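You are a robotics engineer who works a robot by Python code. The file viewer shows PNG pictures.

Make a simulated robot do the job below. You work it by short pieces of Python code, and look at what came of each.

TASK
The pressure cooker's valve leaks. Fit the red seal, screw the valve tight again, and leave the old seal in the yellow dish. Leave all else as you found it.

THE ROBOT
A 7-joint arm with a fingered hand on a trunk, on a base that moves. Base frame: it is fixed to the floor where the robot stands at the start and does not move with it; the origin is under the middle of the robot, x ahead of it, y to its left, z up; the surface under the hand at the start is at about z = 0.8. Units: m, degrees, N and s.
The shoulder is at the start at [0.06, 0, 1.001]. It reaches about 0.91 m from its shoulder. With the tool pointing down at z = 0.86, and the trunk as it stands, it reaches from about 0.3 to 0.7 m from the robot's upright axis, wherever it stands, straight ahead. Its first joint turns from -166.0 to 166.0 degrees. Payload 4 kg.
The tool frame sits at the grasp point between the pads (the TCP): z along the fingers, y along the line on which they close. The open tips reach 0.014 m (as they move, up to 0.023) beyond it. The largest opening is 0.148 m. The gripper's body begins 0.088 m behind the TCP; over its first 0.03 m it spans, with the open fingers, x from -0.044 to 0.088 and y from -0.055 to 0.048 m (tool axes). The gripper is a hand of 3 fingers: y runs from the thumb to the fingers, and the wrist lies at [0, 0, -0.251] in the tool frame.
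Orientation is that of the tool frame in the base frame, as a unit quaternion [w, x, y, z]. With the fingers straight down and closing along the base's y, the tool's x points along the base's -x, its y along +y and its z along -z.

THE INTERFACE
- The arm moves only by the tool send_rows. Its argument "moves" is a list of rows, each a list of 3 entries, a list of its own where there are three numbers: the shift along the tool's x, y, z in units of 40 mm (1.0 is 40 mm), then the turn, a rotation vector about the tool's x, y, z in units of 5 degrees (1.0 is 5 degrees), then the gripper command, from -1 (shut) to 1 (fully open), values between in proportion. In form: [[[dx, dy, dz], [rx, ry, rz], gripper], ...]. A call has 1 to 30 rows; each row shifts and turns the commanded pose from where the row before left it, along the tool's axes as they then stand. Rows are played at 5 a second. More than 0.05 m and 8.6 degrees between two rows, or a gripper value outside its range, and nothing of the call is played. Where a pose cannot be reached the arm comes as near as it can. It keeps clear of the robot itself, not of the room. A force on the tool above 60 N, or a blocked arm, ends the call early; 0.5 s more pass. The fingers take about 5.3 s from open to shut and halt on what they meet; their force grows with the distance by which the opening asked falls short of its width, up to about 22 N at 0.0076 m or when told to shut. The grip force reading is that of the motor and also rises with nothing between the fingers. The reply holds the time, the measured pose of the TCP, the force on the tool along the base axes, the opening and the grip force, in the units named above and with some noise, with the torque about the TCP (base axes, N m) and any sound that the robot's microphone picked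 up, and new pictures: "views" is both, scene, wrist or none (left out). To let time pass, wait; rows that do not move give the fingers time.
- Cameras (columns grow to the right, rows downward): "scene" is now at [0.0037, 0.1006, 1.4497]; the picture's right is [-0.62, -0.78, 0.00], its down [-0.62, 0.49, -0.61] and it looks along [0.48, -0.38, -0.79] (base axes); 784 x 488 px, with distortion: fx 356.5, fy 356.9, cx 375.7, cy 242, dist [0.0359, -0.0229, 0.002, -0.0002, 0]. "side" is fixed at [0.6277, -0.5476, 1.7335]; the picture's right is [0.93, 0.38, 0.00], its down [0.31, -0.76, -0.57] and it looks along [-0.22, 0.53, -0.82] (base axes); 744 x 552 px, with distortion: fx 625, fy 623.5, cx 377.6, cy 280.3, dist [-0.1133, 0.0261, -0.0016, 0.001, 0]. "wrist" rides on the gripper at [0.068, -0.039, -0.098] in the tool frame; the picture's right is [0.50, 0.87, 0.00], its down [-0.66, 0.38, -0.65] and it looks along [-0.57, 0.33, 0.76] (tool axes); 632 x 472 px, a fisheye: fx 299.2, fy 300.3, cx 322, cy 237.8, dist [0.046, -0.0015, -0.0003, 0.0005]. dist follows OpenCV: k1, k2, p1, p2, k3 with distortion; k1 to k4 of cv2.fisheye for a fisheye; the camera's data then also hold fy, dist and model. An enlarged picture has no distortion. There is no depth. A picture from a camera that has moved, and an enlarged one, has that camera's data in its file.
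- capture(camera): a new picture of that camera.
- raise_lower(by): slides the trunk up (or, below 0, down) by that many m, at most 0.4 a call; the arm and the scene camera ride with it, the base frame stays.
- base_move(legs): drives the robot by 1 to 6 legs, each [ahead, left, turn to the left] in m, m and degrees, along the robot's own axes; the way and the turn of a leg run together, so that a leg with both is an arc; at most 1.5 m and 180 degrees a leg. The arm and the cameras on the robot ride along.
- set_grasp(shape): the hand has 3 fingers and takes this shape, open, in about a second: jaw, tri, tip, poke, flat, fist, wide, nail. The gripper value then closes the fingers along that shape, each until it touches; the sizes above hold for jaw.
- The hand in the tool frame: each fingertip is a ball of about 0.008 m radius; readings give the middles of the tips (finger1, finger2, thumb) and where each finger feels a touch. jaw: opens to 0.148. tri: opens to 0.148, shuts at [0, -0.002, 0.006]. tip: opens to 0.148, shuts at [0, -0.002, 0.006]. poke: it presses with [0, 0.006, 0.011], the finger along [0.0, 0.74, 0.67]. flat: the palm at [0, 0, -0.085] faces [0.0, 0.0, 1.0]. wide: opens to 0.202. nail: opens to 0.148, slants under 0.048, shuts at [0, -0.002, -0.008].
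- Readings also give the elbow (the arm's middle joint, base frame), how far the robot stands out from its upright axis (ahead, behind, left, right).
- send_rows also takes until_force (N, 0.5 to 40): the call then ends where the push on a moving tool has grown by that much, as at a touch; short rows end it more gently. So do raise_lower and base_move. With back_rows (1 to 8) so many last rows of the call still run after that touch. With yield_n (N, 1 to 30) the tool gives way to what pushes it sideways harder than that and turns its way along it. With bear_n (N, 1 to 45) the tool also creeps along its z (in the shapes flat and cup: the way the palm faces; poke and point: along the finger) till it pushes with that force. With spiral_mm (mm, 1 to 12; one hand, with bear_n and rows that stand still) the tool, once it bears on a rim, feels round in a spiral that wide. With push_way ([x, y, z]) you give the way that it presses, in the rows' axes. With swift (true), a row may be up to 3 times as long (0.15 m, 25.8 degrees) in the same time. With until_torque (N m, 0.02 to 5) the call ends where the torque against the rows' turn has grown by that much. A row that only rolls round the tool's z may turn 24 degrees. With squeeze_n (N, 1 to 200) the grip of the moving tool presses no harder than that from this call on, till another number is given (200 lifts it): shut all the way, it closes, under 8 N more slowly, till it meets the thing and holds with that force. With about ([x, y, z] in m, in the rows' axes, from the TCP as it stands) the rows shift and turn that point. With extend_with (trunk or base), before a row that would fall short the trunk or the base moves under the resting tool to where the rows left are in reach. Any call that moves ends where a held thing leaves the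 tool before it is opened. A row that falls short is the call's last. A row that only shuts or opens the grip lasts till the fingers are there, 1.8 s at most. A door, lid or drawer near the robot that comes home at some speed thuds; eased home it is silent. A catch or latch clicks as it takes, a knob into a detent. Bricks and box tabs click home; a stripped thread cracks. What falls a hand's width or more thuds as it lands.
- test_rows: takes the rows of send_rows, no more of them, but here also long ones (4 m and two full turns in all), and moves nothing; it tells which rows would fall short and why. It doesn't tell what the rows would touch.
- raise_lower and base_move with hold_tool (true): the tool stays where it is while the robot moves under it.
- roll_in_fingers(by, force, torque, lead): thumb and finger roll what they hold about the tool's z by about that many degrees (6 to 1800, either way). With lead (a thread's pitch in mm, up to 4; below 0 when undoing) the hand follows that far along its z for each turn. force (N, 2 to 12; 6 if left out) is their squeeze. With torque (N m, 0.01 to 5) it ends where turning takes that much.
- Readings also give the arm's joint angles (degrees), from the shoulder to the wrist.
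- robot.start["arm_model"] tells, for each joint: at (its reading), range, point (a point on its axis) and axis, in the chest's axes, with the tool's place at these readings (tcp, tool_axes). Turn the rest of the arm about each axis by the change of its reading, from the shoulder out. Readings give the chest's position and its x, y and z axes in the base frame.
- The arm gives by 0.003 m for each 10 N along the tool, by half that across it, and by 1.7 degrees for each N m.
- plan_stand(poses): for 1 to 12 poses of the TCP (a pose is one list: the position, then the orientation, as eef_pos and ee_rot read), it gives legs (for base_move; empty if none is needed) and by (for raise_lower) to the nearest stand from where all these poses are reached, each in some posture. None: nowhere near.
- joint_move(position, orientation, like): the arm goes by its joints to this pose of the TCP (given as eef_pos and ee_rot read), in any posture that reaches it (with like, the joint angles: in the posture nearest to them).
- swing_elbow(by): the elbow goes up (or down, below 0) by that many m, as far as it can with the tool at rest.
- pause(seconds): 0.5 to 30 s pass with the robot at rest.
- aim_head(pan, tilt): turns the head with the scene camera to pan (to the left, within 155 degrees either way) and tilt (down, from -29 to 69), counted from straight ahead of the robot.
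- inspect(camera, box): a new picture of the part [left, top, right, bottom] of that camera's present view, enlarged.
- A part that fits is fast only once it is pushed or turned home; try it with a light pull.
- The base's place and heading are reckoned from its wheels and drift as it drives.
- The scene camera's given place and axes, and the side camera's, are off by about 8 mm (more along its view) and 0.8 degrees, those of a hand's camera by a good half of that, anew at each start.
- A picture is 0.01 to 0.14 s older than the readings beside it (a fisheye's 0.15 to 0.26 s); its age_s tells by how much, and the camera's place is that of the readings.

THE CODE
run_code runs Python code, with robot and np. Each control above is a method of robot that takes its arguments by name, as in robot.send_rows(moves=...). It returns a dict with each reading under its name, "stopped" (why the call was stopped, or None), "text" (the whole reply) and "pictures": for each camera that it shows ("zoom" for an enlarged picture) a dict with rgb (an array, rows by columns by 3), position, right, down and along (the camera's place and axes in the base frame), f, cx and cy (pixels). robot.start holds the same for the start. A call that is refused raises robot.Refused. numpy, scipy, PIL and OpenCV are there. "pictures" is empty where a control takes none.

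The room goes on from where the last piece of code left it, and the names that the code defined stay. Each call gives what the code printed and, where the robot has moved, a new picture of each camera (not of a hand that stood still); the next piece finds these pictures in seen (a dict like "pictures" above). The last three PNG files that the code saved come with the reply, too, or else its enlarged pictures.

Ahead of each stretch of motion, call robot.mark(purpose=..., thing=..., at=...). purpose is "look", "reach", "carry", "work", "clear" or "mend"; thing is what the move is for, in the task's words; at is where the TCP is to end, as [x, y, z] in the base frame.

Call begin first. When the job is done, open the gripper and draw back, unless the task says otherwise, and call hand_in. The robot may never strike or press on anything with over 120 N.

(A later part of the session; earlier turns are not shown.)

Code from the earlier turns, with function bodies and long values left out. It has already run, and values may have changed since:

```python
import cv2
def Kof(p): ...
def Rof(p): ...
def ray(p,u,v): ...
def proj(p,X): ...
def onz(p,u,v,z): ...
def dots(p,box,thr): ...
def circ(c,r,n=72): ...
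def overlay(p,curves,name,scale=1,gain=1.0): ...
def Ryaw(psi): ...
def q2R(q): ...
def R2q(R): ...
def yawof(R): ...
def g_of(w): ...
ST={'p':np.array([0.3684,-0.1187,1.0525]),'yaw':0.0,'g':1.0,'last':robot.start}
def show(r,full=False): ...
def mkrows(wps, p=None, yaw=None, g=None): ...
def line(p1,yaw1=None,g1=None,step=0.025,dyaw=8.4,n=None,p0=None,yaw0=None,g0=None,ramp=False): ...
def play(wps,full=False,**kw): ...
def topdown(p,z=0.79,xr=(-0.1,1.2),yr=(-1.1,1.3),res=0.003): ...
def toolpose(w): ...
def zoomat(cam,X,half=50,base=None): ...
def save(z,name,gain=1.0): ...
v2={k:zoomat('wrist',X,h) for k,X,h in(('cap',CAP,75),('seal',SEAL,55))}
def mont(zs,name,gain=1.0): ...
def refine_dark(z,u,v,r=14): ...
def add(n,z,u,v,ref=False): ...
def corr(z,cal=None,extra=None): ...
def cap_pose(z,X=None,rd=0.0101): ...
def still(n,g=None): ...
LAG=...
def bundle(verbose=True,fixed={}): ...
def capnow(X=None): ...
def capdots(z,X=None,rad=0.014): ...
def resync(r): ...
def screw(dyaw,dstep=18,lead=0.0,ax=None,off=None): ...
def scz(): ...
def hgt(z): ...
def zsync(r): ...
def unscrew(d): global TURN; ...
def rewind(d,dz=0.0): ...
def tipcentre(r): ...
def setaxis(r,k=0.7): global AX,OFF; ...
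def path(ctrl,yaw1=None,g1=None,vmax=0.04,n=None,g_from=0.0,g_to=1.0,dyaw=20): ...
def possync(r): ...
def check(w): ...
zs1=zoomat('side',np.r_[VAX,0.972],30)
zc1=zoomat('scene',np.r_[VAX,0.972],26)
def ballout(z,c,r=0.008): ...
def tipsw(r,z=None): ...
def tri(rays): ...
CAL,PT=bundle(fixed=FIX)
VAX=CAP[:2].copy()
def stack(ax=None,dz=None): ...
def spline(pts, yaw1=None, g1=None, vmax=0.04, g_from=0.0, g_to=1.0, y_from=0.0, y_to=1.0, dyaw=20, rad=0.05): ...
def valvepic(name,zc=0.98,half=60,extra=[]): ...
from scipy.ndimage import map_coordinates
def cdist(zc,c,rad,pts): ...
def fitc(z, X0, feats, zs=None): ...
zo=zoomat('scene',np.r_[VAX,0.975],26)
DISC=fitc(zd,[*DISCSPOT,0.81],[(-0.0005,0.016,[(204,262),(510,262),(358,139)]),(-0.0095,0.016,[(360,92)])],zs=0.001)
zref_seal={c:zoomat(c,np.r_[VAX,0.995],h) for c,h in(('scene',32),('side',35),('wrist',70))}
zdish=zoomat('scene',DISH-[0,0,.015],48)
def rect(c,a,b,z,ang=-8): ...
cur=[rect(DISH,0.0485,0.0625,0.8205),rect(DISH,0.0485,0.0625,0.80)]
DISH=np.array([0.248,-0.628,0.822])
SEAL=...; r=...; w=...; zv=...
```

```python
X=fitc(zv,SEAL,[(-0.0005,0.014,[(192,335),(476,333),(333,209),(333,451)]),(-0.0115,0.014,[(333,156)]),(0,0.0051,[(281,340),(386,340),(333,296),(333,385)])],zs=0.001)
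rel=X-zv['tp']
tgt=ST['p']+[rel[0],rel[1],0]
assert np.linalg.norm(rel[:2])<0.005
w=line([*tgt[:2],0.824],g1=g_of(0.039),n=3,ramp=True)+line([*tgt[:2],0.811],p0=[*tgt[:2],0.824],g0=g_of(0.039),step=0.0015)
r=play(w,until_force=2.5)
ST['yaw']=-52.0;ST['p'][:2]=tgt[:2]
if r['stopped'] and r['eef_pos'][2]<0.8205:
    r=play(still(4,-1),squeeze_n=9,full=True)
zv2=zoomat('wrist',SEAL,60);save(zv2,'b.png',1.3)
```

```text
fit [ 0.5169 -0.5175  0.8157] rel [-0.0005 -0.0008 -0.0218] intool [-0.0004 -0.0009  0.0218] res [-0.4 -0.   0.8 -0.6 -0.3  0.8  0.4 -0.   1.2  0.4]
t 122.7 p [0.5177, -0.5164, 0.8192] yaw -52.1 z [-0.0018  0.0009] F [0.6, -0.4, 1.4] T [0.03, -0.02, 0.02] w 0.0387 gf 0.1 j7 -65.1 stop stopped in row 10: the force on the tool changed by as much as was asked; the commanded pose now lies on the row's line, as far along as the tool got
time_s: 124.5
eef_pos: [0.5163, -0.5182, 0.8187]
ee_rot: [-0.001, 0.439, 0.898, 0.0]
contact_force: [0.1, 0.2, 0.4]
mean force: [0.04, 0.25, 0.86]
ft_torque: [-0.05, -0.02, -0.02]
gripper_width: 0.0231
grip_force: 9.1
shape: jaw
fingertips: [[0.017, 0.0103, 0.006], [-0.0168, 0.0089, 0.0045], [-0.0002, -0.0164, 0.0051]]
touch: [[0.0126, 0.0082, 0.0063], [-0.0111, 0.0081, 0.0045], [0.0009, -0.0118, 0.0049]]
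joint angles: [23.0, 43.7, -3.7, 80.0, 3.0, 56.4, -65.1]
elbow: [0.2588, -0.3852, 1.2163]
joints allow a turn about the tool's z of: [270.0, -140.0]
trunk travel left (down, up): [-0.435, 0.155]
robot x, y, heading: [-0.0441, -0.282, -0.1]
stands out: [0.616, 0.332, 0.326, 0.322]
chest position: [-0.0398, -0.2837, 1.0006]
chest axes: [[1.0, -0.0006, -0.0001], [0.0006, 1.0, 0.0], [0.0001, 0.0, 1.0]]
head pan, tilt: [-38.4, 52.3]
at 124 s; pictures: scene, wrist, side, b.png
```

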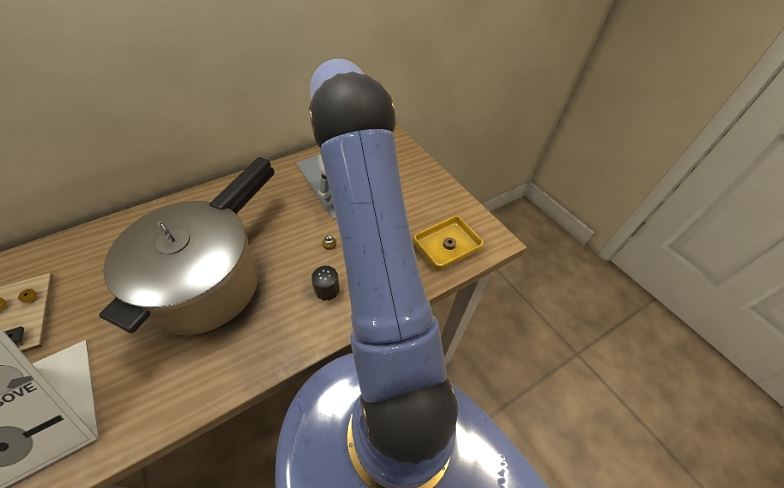

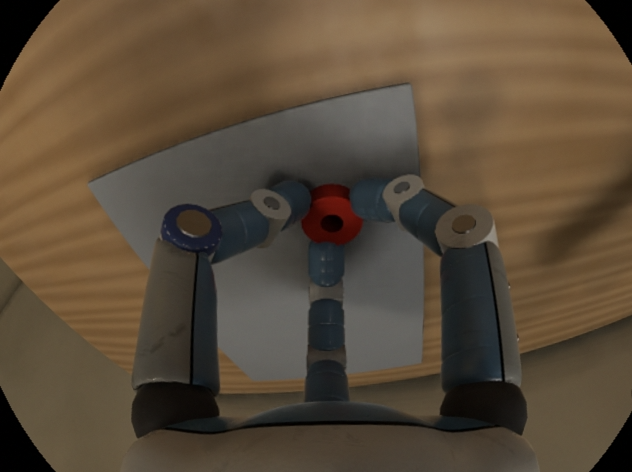

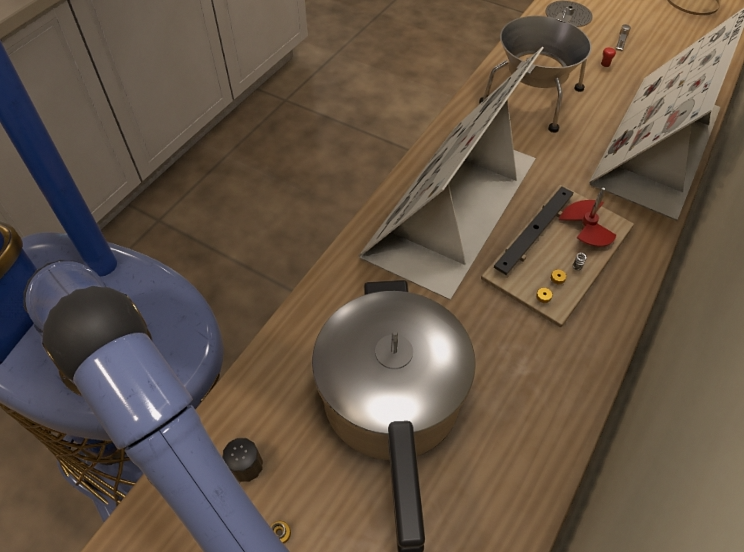

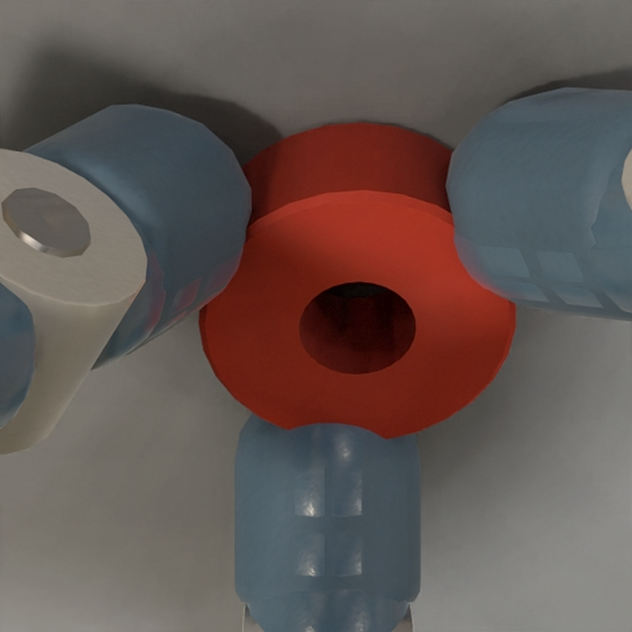

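```python
sd=dict(seen['side']);sd['cam']='side';print('handle end',onz(corr(sd),411,545,0.96))
robot.mark(purpose='carry',thing="the red seal, onto the valve's stud",at=[0.483,-0.151,0.970])
r=play(line(ST['p']+[0,0,0.022],step=0.0075))
assert r['gripper_width']>0.02 and not r['stopped']
V=np.array([0.4822,-0.1505])
w=spline([[*ST['p'][:2],1.03],[*V,1.065],[*V,1.0265]],rad=[0.11,0.03],vmax=0.042)
check(w);r=play(w+[w[-1]]*3,full=True)
zins={c:zoomat(c,np.r_[VAX,0.995],h) for c,h in(('scene',32),('side',35),('wrist',70))}
for c,n in(('scene','a.png'),('side','b.png'),('wrist','c.png')): save(zins[c],n,1.4)
```

```text
handle end [ 0.602  -0.3892  0.96  ]
t 125.3 p [0.5155, -0.5176, 0.8406] yaw -52.1 z [0. 0.] F [-0.3, 0.0, 0.2] T [0.04, -0.02, -0.01] w 0.0232 gf 8.8 j7 -65.0 stop None
every row is in reach
n 16 [(0.368, 0.855), (0.368, 0.884), (0.368, 0.923), (0.363, 0.962), (0.347, 0.997), (0.318, 1.023), (0.281, 1.037), (0.243, 1.042), (0.204, 1.046), (0.165, 1.049), (0.126, 1.053), (0.087, 1.057), (0.048, 1.06), (0.01, 1.059), (0.001, 1.036), (0.001, 1.026)]
time_s: 129.4
eef_pos: [0.4818, -0.1501, 1.0249]
ee_rot: [-0.001, 0.439, 0.898, 0.0]
contact_force: [0.1, 0.2, -0.3]
mean force: [-0.08, -0.2, -0.01]
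ft_torque: [0.01, 0.0, 0.02]
gripper_width: 0.0231
grip_force: 8.9
shape: jaw
fingertips: [[0.0167, 0.0105, 0.0063], [-0.0153, 0.0099, 0.0055], [-0.0002, -0.0164, 0.0051]]
touch: [[0.0131, 0.0081, 0.005], [-0.0112, 0.0076, 0.0049], [0.0004, -0.0105, 0.0051]]
joint angles: [-11.5, 21.4, 6.4, 79.5, -2.4, 79.2, -19.9]
elbow: [0.1738, -0.2469, 1.2989]
joints allow a turn about the tool's z of: [200.0, -160.0]
trunk travel left (down, up): [-0.435, 0.155]
robot x, y, heading: [-0.0441, -0.282, -0.1]
stands out: [0.582, 0.332, 0.326, 0.322]
chest position: [-0.0399, -0.2836, 1.0006]
chest axes: [[1.0, -0.0005, 0.0], [0.0005, 1.0, -0.0001], [0.0, 0.0001, 1.0]]
head pan, tilt: [-38.4, 52.3]
at 129 s; pictures: scene, wrist, side, a.png, b.png, c.png
```

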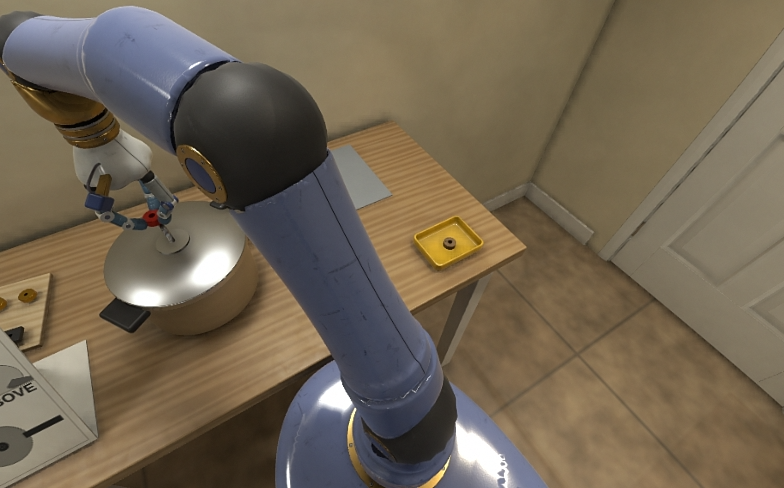

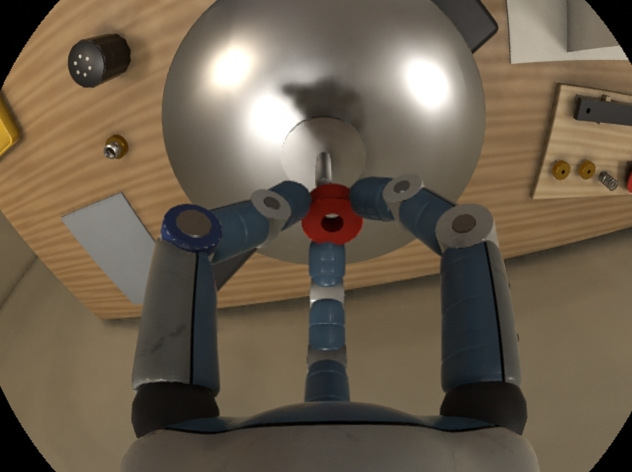

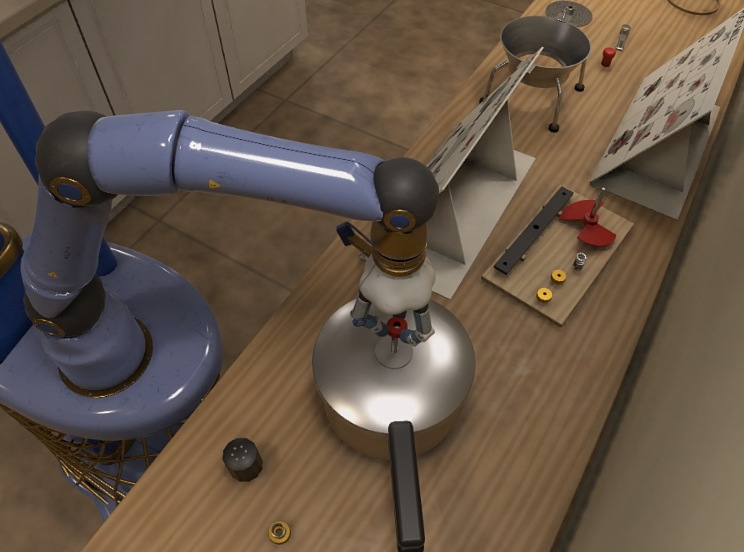

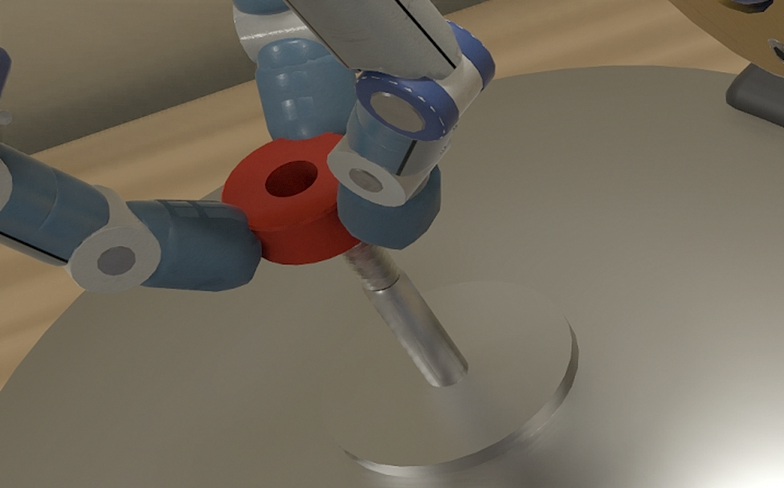

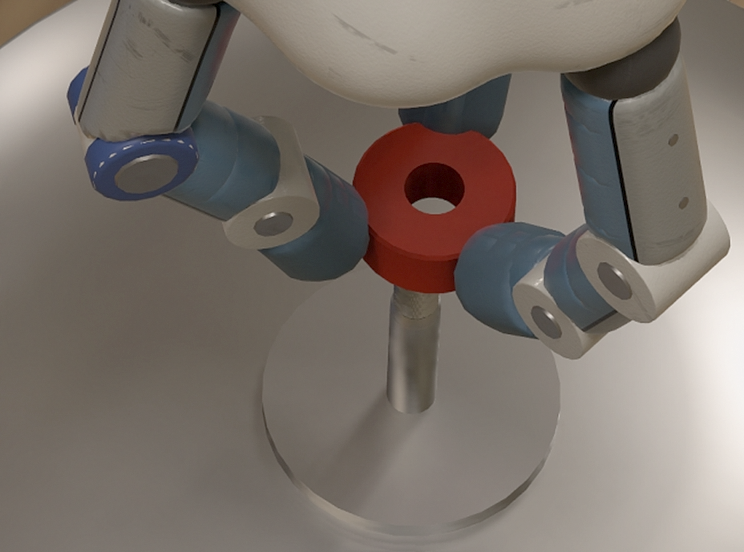

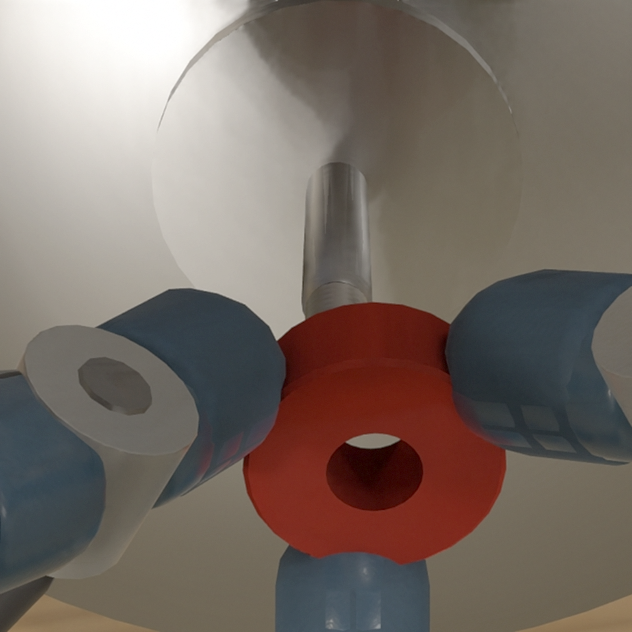

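```python
def fx(z):
    z=dict(z)
    if z['cam']=='scene':
        for k in('position','right','down','along'): z[k]=v2['scap'][k]
    return corr(z)
def t2(zs_,a,zc_,b): return tri([ray(fx(zs_),*a),ray(fx(zc_),*b)])
STUD,e=t2(zs1,(425.5,177.5),zo,(284,152));print('stud',STUD,e,t2(zs1,(425.5,177.5),zc1,(281.5,142)))
print('old',t2(zref_seal['side'],(418,193),zref_seal['scene'],(302,169.5)))
H,e=t2(zins['side'],(434.5,188.5),zins['scene'],(291.5,178.5));print('red',H,e,'shift',STUD-H)
```

```text
stud [ 0.4838 -0.1507  1.0042] [np.float64(1.3239248483127373e-05), np.float64(1.3239248483107666e-05)] (array([ 0.4839, -0.1506,  1.0043]), [np.float64(0.0001577835648523317), np.float64(0.00015778356485237377)])
old (array([ 0.4833, -0.1503,  1.0243]), [np.float64(0.0002970293492072033), np.float64(0.00029702934920736255)])
red [ 0.485  -0.1474  1.022 ] [np.float64(4.730601537393343e-05), np.float64(4.7306015374001575e-05)] shift [-0.0012 -0.0033 -0.0178]
at 129 s; pictures: none, as the robot has not moved
```

```python
w=line(ST['p']+[-0.0012,-0.0032,-0.003],n=2)
r=play(w+[w[-1]]*2)
zins={c:zoomat(c,np.r_[VAX,0.995],h) for c,h in(('scene',32),('side',35))}
def hole(z,X,rad=0.0051):
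    # fit the hole's rim by radial edge search
    zc=fx(z);g=cv2.GaussianBlur(z['rgb'][...,0].astype(float),(0,0),1.0);uv=proj(zc,circ(X,rad,73)[:-1]);c=proj(zc,X)[0];n=uv-c;n/=np.linalg.norm(n,axis=1)[:,None]
    best=(-1,None)
    for du in np.arange(-14,14.1,0.5):
        for dv in np.arange(-14,14.1,0.5):
            a=uv+[du,dv]+n*1.2;b=uv+[du,dv]-n*1.2
            s=np.minimum(np.abs(map_coordinates(g,a[:,::-1].T,order=1)-map_coordinates(g,b[:,::-1].T,order=1)),40).sum()
            if s>best[0]:best=(s,c+[du,dv])
    return best[1]
Xe=np.r_[STUD[:2],1.019];a=hole(zins['side'],Xe);b=hole(zins['scene'],Xe);H,e=t2(zins['side'],a,zins['scene'],b);print(a,b,H,e,'shift',STUD-H)
for c,n in(('scene','a.png'),('side','b.png')): overlay(fx(zins[c]),[circ(H,0.0051,30),circ(H,0.014)],n,gain=1.4)
```

```text
t 130.5 p [0.4811, -0.1532, 1.0223] yaw -52.1 z [-0.0018  0.0009] F [0.6, -0.5, 0.0] T [0.0, 0.04, 0.0] w 0.023 gf 9.1 j7 -20.3 stop None
[421.2911 213.2859] [315.9326 178.411 ] [ 0.4844 -0.1514  1.0198] [np.float64(0.0002147704998852253), np.float64(0.00021477049988523667)] shift [-0.0006  0.0007 -0.0157]
at 131 s; pictures: scene, wrist, side, a.png, b.png
```

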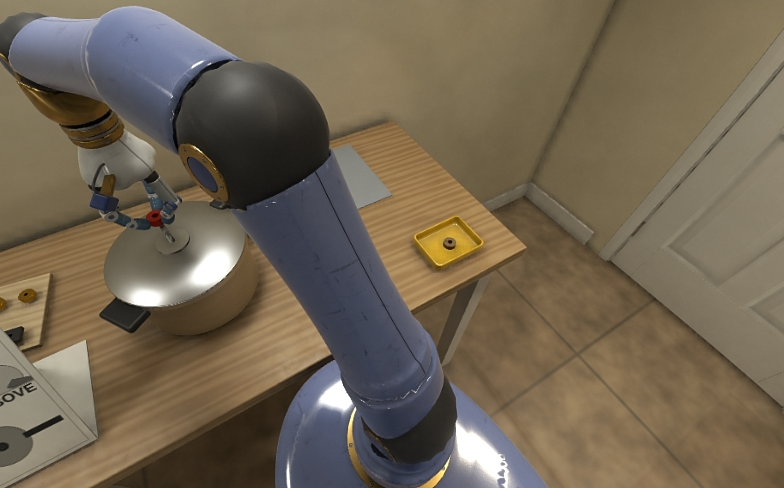

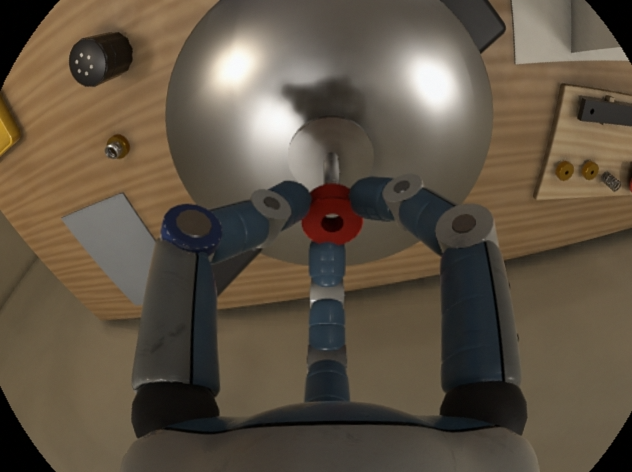

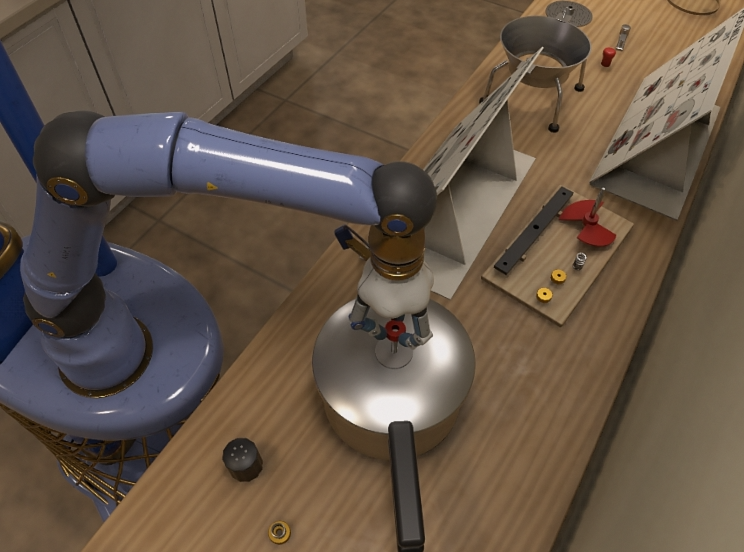

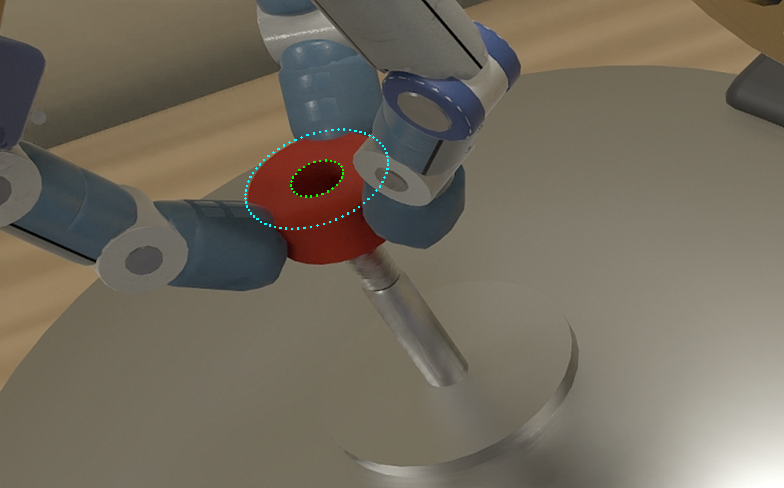

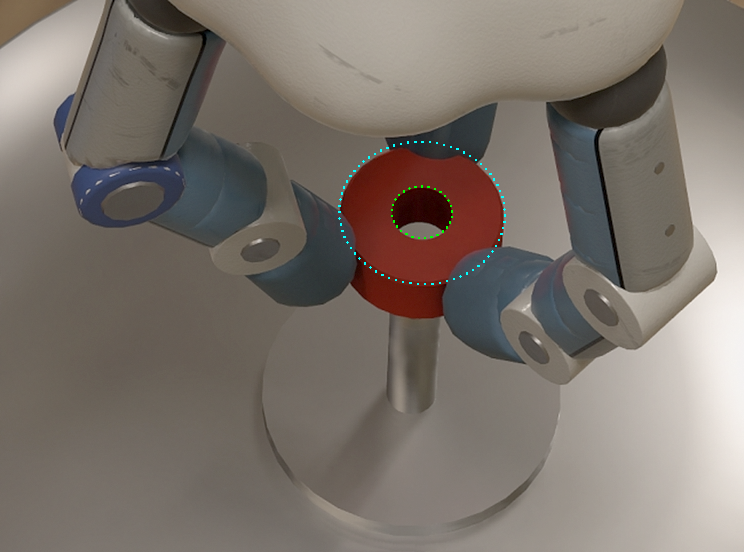

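```python
p1=ST['p']+[-0.0005,0.0005,-0.0015];p2=p1+[0,0,-0.0075];p3=p2+[0,0,-0.049]
w=line(p1,n=1)+line(p2,p0=p1,n=5)+line(p3,p0=p2,n=20)
r=play(w,until_force=3,full=True)
ST['yaw']=-52.0;ST['p'][:2]=p1[:2]
zins={c:zoomat(c,np.r_[VAX,0.98],h) for c,h in(('scene',32),('side',35),('wrist',70))}
for c,n in(('scene','a.png'),('side','b.png'),('wrist','c.png')): overlay(fx(zins[c]),[circ([*STUD[:2],0.9667],0.014)],n,gain=1.4)
```

```text
time_s: 136.2
eef_pos: [0.4815, -0.1541, 0.9708]
ee_rot: [-0.001, 0.439, 0.898, 0.0]
contact_force: [1.1, -0.2, 0.7]
ft_torque: [0.02, 0.01, 0.0]
gripper_width: 0.023
grip_force: 9.5
shape: jaw
fingertips: [[0.0174, 0.0103, 0.0057], [-0.0153, 0.0099, 0.0055], [-0.0002, -0.0164, 0.0051]]
touch: [[0.0119, 0.0077, 0.0072], [-0.012, 0.0081, 0.0048], [0.0011, -0.0122, 0.005]]
joint angles: [-11.1, 22.5, 6.3, 87.5, -2.5, 70.1, -20.1]
elbow: [0.1803, -0.2486, 1.2954]
joints allow a turn about the tool's z of: [240.0, -190.0]
trunk travel left (down, up): [-0.435, 0.155]
robot x, y, heading: [-0.0441, -0.282, -0.1]
stands out: [0.581, 0.332, 0.326, 0.322]
chest position: [-0.0399, -0.2836, 1.0006]
chest axes: [[1.0, -0.0006, 0.0], [0.0006, 1.0, -0.0001], [0.0, 0.0001, 1.0]]
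head pan, tilt: [-38.4, 52.3]
stopped in row 26: the force on the tool changed by as much as was asked; the commanded pose now lies on the row's line, as far along as the tool got
at 136 s; pictures: scene, wrist, side, a.png, b.png, c.png
```

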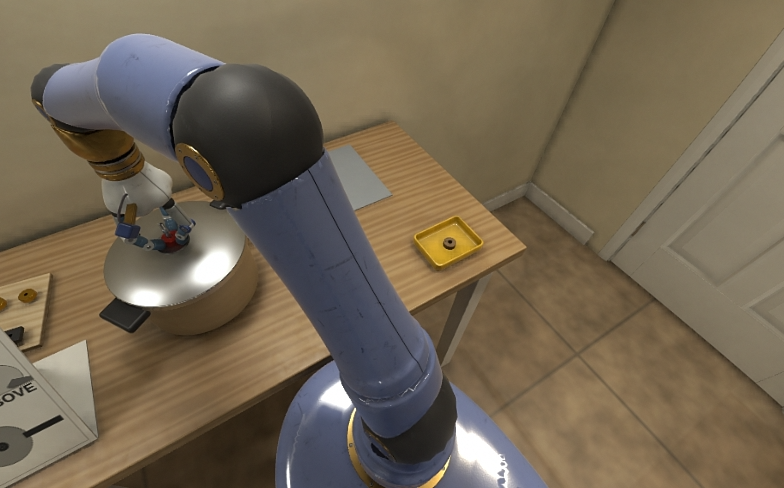

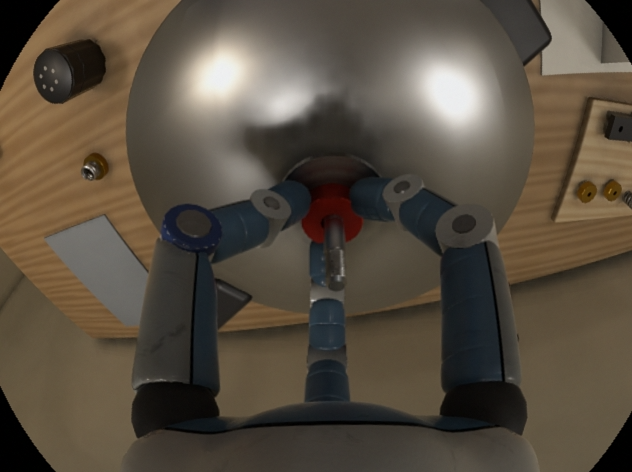

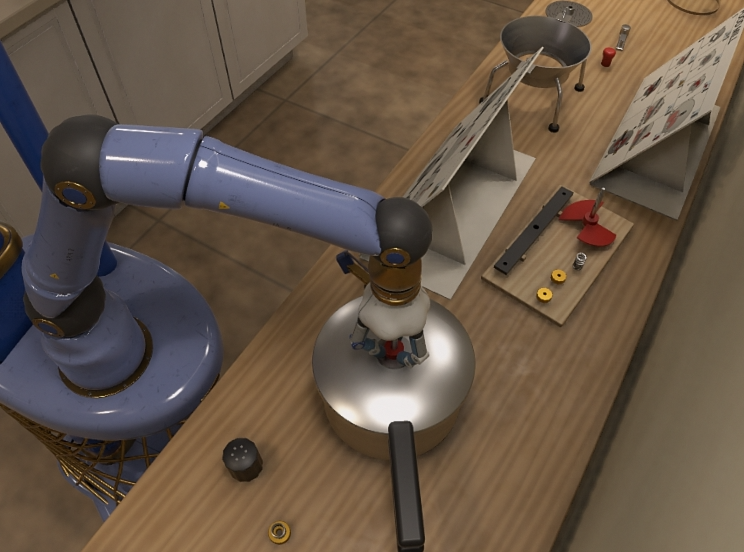

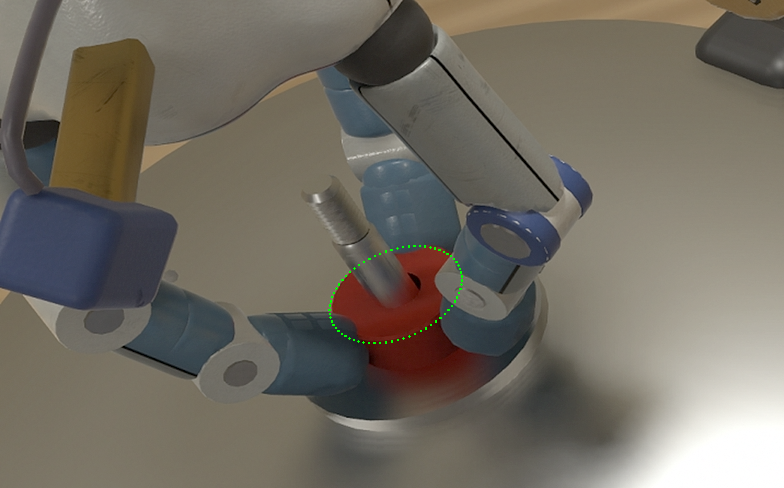

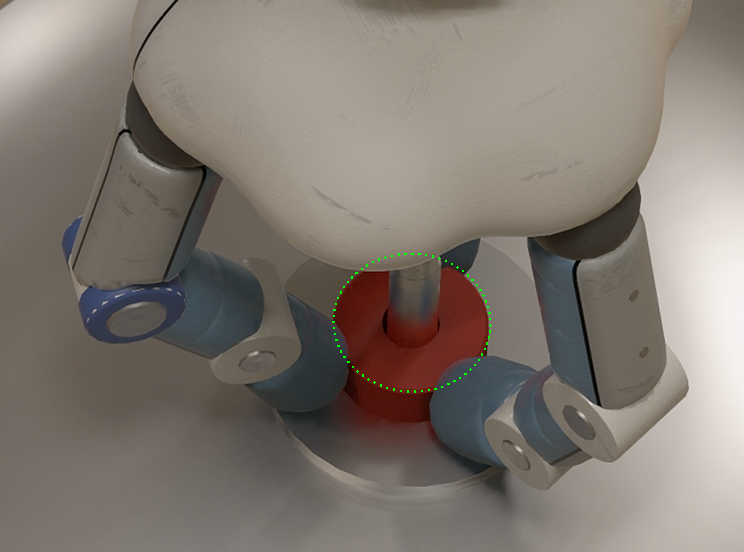

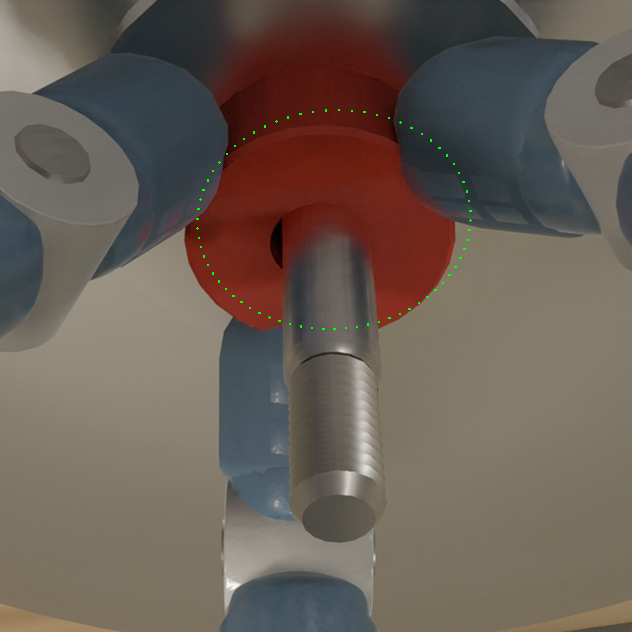

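```python
robot.mark(purpose='clear',thing="the red seal",at=[0.482,-0.153,1.03])
ST['p']=np.array([0.4812,-0.1536,0.9708])
q=ST['p']+[0.0002,0.0007,0]
r=play([(q,-52.0,-1)]+[(q,-52.0,g_of(0.044))])
print(r['gripper_width'])
if r['gripper_width']>0.038:
    robot.mark(purpose='reach',thing="the valve's brass disc with its spring",at=[0.4176,-0.4153,0.814])
    w=spline([[*ST['p'][:2],1.06],[*DISC[:2],1.0],[*DISC[:2],0.836]],g1=g_of(0.05),g_from=0.3,g_to=0.6,rad=[0.03,0.09])
    check(w);r=play(w+[w[-1]]*2)
    zv=zoomat('wrist',DISC,60);save(zv,'a.png',1.3)
    z=zoomat('scene',np.r_[VAX,0.975],26);overlay(fx(z),[circ([*STUD[:2],0.9547],0.014),circ([*STUD[:2],0.9667],0.014)],'b.png',gain=1.4)
```

```text
t 137.8 p [0.4815, -0.154, 0.9704] yaw -52.1 z [-0.0018  0.0009] F [0.2, 0.4, 0.4] T [-0.01, 0.03, -0.04] w 0.0471 gf 0.2 j7 -20.1 stop None
0.0471
every row is in reach
n 15 [(0.003, 0.984), (0.003, 1.012), (0.008, 1.049), (0.044, 1.051), (0.081, 1.043), (0.117, 1.035), (0.154, 1.026), (0.191, 1.018), (0.226, 1.004), (0.254, 0.979), (0.269, 0.945), (0.273, 0.908), (0.273, 0.87), (0.273, 0.845), (0.273, 0.836)]
t 141.6 p [0.4167, -0.4159, 0.8359] yaw -52.1 z [-0.0018  0.0009] F [0.8, 0.5, 0.1] T [0.0, 0.01, 0.02] w 0.0506 gf 0.0 j7 -58.4 stop None
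at 142 s; pictures: scene, wrist, side, a.png, b.png
```

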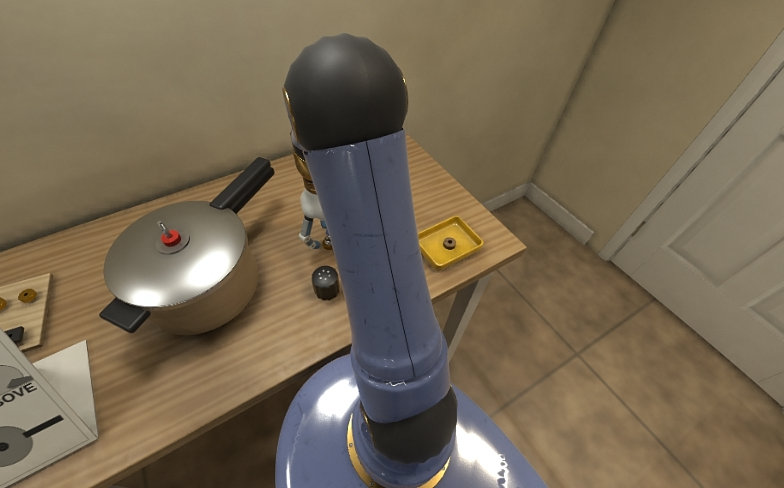

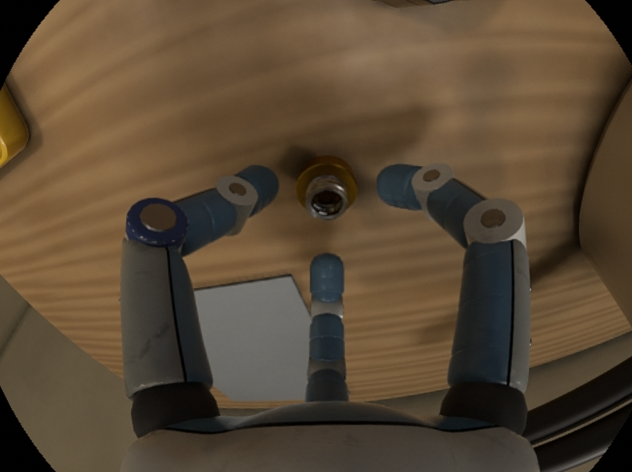

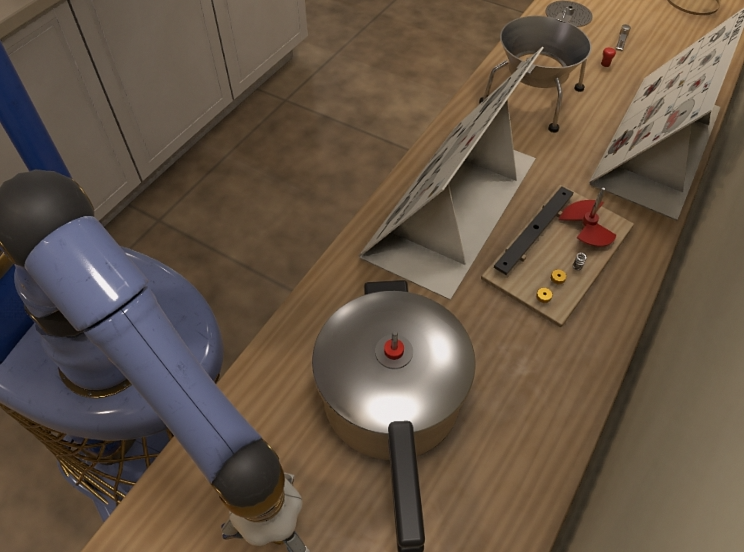

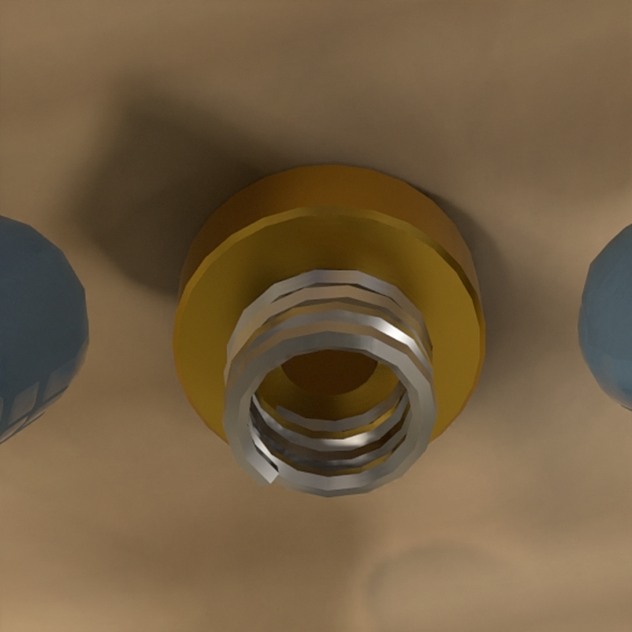

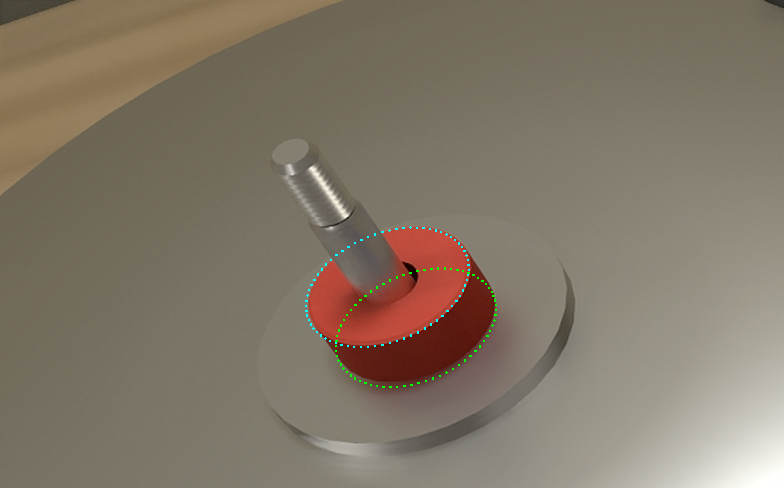

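```python
X=fitc(zv,[*DISC[:2],0.81],[(-0.0005,0.016,[(173,335),(486,335),(330,207)]),(-0.0095,0.016,[(330,164)])],zs=0.001)
rel=X-zv['tp'];assert np.linalg.norm(rel[:2])<0.005
tgt=ST['p']+[rel[0],rel[1],0]
w=line([*tgt[:2],0.822],g1=g_of(0.041),n=3,ramp=True)+line([*tgt[:2],0.809],p0=[*tgt[:2],0.822],g0=g_of(0.041),step=0.0015)
r=play(w,until_force=3)
ST['yaw']=-52.0;ST['p'][:2]=tgt[:2]
if r['stopped'] and r['eef_pos'][2]<0.8175:
    r=play(still(3),bear_n=3)
    r=play(still(5,-1),squeeze_n=8,bear_n=3,full=True)
zv2=zoomat('wrist',DISC,65);save(zv2,'b.png',1.3)
```

```text
fit [ 0.418  -0.417   0.8101] rel [-0.     -0.0003 -0.0278] intool [-0.0002 -0.0002  0.0278] res [-0.1 -0.1 -0.8  0.8  0.1]
t 144.2 p [0.4184, -0.4154, 0.8146] yaw -52.1 z [0. 0.] F [-0.8, 0.9, 1.2] T [-0.02, -0.01, 0.02] w 0.0412 gf 0.1 j7 -58.5 stop stopped in row 10: the force on the tool changed by as much as was asked; the commanded pose now lies on the row's line, as far along as the tool got
t 145.1 p [0.4179, -0.4154, 0.8144] yaw -52.1 z [ 0.0018 -0.0009] F [1.0, 0.0, 2.8] T [-0.03, -0.03, -0.02] w 0.0423 gf 0.2 j7 -58.6 stop None
time_s: 147.1
eef_pos: [0.4181, -0.4152, 0.815]
ee_rot: [-0.001, 0.439, 0.898, 0.0]
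contact_force: [-0.2, -0.2, 4.2]
mean force: [-0.06, 0.32, 2.46]
ft_torque: [-0.01, 0.02, 0.03]
gripper_width: 0.0272
grip_force: 7.2
shape: jaw
fingertips: [[0.0173, 0.012, 0.0058], [-0.0176, 0.0117, 0.0052], [0.0004, -0.0203, 0.005]]
touch: [[0.0143, 0.0077, 0.0072], [-0.0141, 0.0088, 0.0075], [0.0012, -0.0144, 0.0076]]
joint angles: [15.1, 25.9, -4.1, 113.5, 2.7, 40.7, -58.6]
elbow: [0.1959, -0.3332, 1.2878]
joints allow a turn about the tool's z of: [280.0, -170.0]
trunk travel left (down, up): [-0.435, 0.155]
robot x, y, heading: [-0.0441, -0.282, -0.1]
stands out: [0.518, 0.332, 0.326, 0.322]
chest position: [-0.04, -0.2836, 1.0006]
chest axes: [[1.0, -0.0006, 0.0001], [0.0006, 1.0, -0.0001], [-0.0001, 0.0001, 1.0]]
head pan, tilt: [-38.4, 52.3]
at 147 s; pictures: scene, wrist, side, b.png
```

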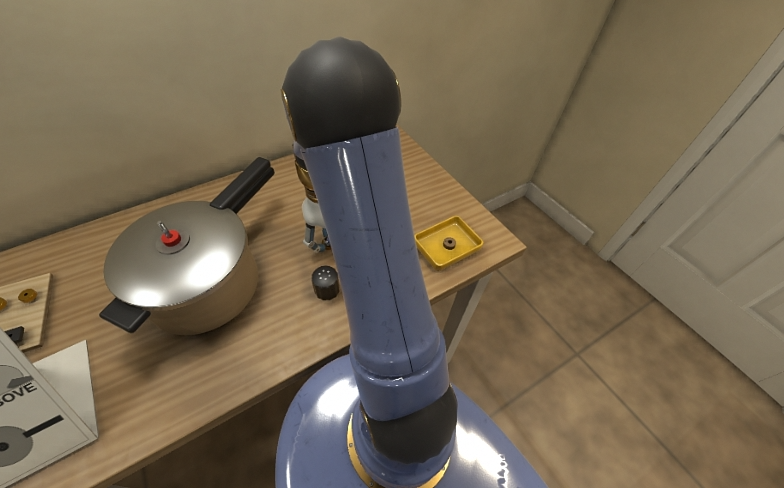

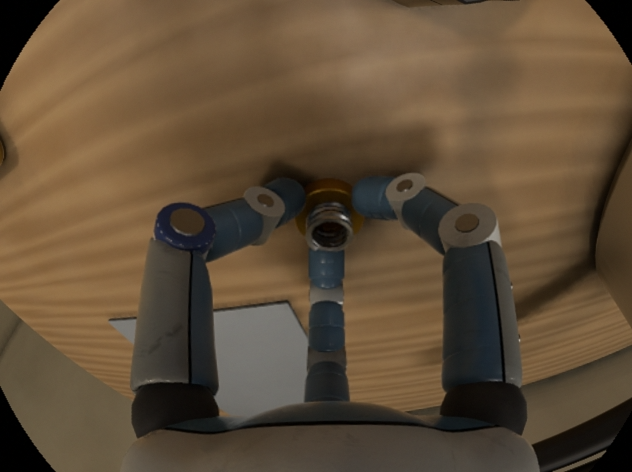

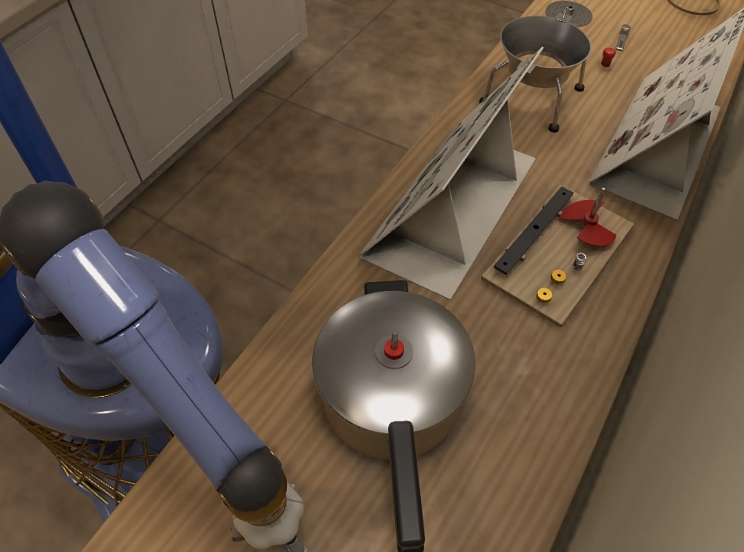

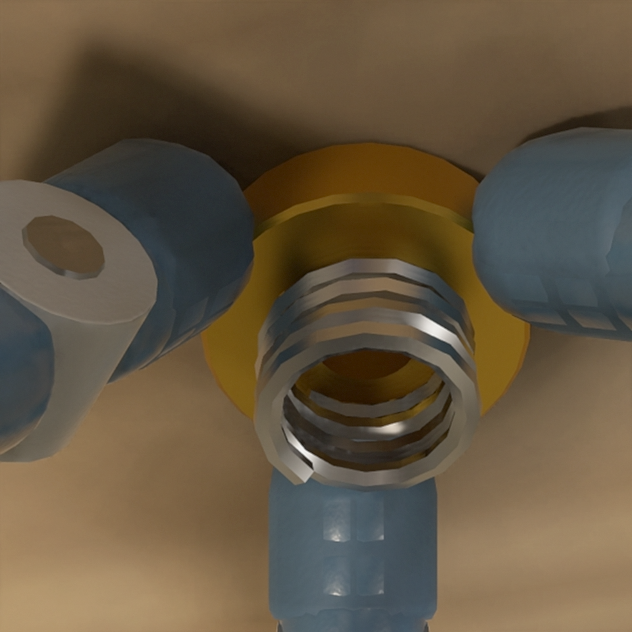

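```python
robot.mark(purpose='carry',thing="the valve's brass disc with its spring, onto the stud",at=[0.483,-0.151,0.982])
ST['p']=np.array([0.4181,-0.4154,0.8142])
r=play(line(ST['p']+[0,0,0.02],step=0.005),full=True)
zv3=zoomat('wrist',np.array(r['eef_pos'])-[0,0,0.006],65);save(zv3,'b.png',1.3)
```

```text
time_s: 148.4
eef_pos: [0.4155, -0.4168, 0.835]
ee_rot: [-0.001, 0.439, 0.898, 0.0]
contact_force: [-0.1, -1.1, -0.1]
ft_torque: [-0.01, 0.0, -0.02]
gripper_width: 0.0272
grip_force: 7.9
shape: jaw
fingertips: [[0.0173, 0.012, 0.0058], [-0.0176, 0.0117, 0.0052], [0.0004, -0.0203, 0.005]]
touch: [[0.0134, 0.007, 0.0054], [-0.013, 0.0092, 0.005], [0.0014, -0.0142, 0.0065]]
joint angles: [15.0, 23.6, -4.2, 113.0, 2.4, 43.5, -58.4]
elbow: [0.1826, -0.3279, 1.2923]
joints allow a turn about the tool's z of: [280.0, -170.0]
trunk travel left (down, up): [-0.435, 0.155]
robot x, y, heading: [-0.0441, -0.282, -0.1]
stands out: [0.517, 0.332, 0.326, 0.322]
chest position: [-0.0398, -0.2837, 1.0006]
chest axes: [[1.0, -0.0005, -0.0001], [0.0005, 1.0, 0.0], [0.0001, 0.0, 1.0]]
head pan, tilt: [-38.4, 52.3]
at 148 s; pictures: scene, wrist, side, b.png
```

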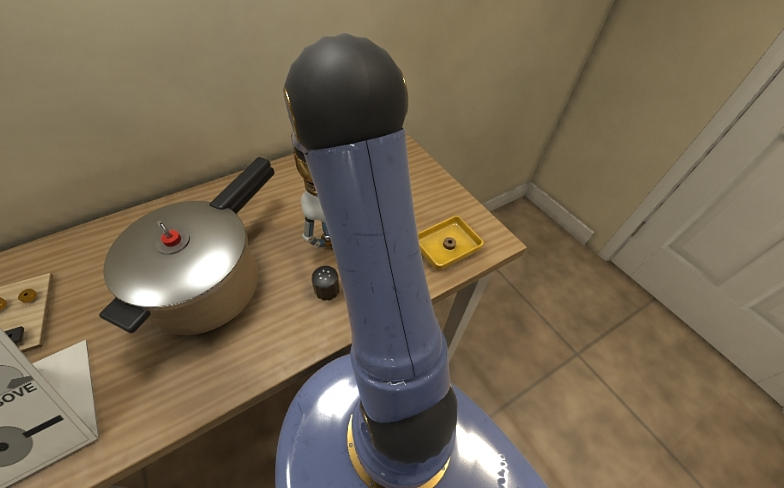

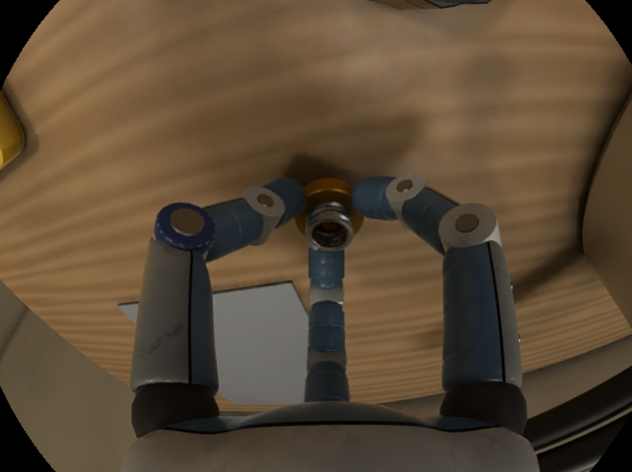

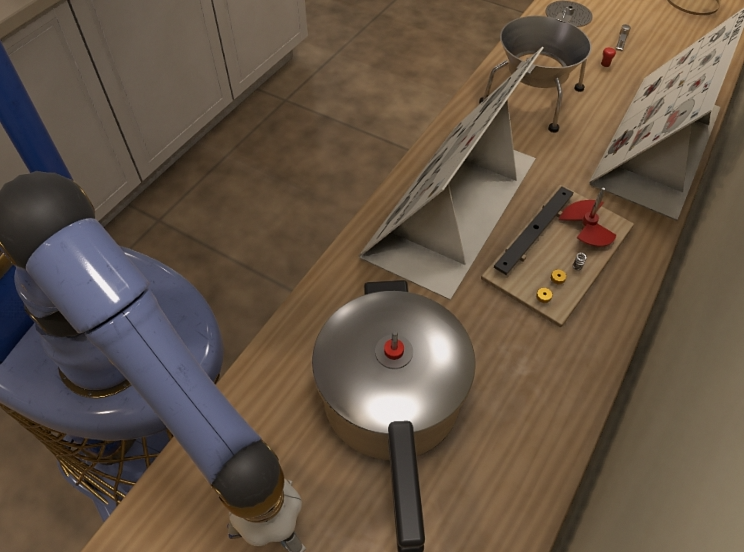

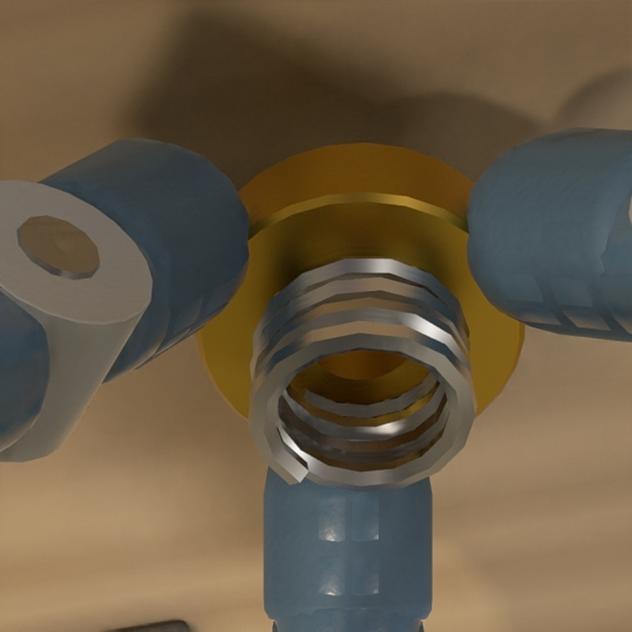

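```python
V=np.array([0.4838,-0.1512])
w=spline([[*ST['p'][:2],1.01],[*V,1.062],[*V,1.0265]],rad=[0.10,0.03],vmax=0.036)
check(w);r=play(w+[w[-1]]*3,full=True)
zins={c:zoomat(c,np.r_[VAX,1.0],h) for c,h in(('scene',32),('side',35),('wrist',70))}
for c,n in(('scene','a.png'),('side','b.png'),('wrist','c.png')): save(zins[c],n,1.4)
```

```text
every row is in reach
n 15 [(0.273, 0.846), (0.273, 0.872), (0.273, 0.906), (0.27, 0.94), (0.26, 0.972), (0.239, 1.0), (0.21, 1.018), (0.178, 1.028), (0.144, 1.035), (0.111, 1.041), (0.077, 1.047), (0.043, 1.054), (0.01, 1.054), (0.001, 1.035), (0.001, 1.026)]
time_s: 152.0
eef_pos: [0.4841, -0.1523, 1.0268]
ee_rot: [-0.001, 0.439, 0.898, 0.0]
contact_force: [-0.1, 0.4, 0.0]
mean force: [0.14, 0.09, -1.01]
ft_torque: [-0.02, 0.01, 0.01]
gripper_width: 0.0272
grip_force: 8.1
shape: jaw
fingertips: [[0.0173, 0.012, 0.0058], [-0.0176, 0.0117, 0.0052], [0.0004, -0.0203, 0.005]]
touch: [[0.0144, 0.0082, 0.0055], [-0.0127, 0.0088, 0.0051], [0.0016, -0.0139, 0.0062]]
joint angles: [-10.4, 21.7, 7.6, 79.0, -2.8, 79.6, -19.9]
elbow: [0.1777, -0.2476, 1.2975]
joints allow a turn about the tool's z of: [200.0, -160.0]
trunk travel left (down, up): [-0.435, 0.155]
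robot x, y, heading: [-0.0441, -0.282, -0.1]
stands out: [0.586, 0.332, 0.326, 0.322]
chest position: [-0.0398, -0.2836, 1.0006]
chest axes: [[1.0, -0.0005, -0.0001], [0.0005, 1.0, -0.0001], [0.0001, 0.0001, 1.0]]
head pan, tilt: [-38.4, 52.3]
at 152 s; pictures: scene, wrist, side, a.png, b.png, c.png
```

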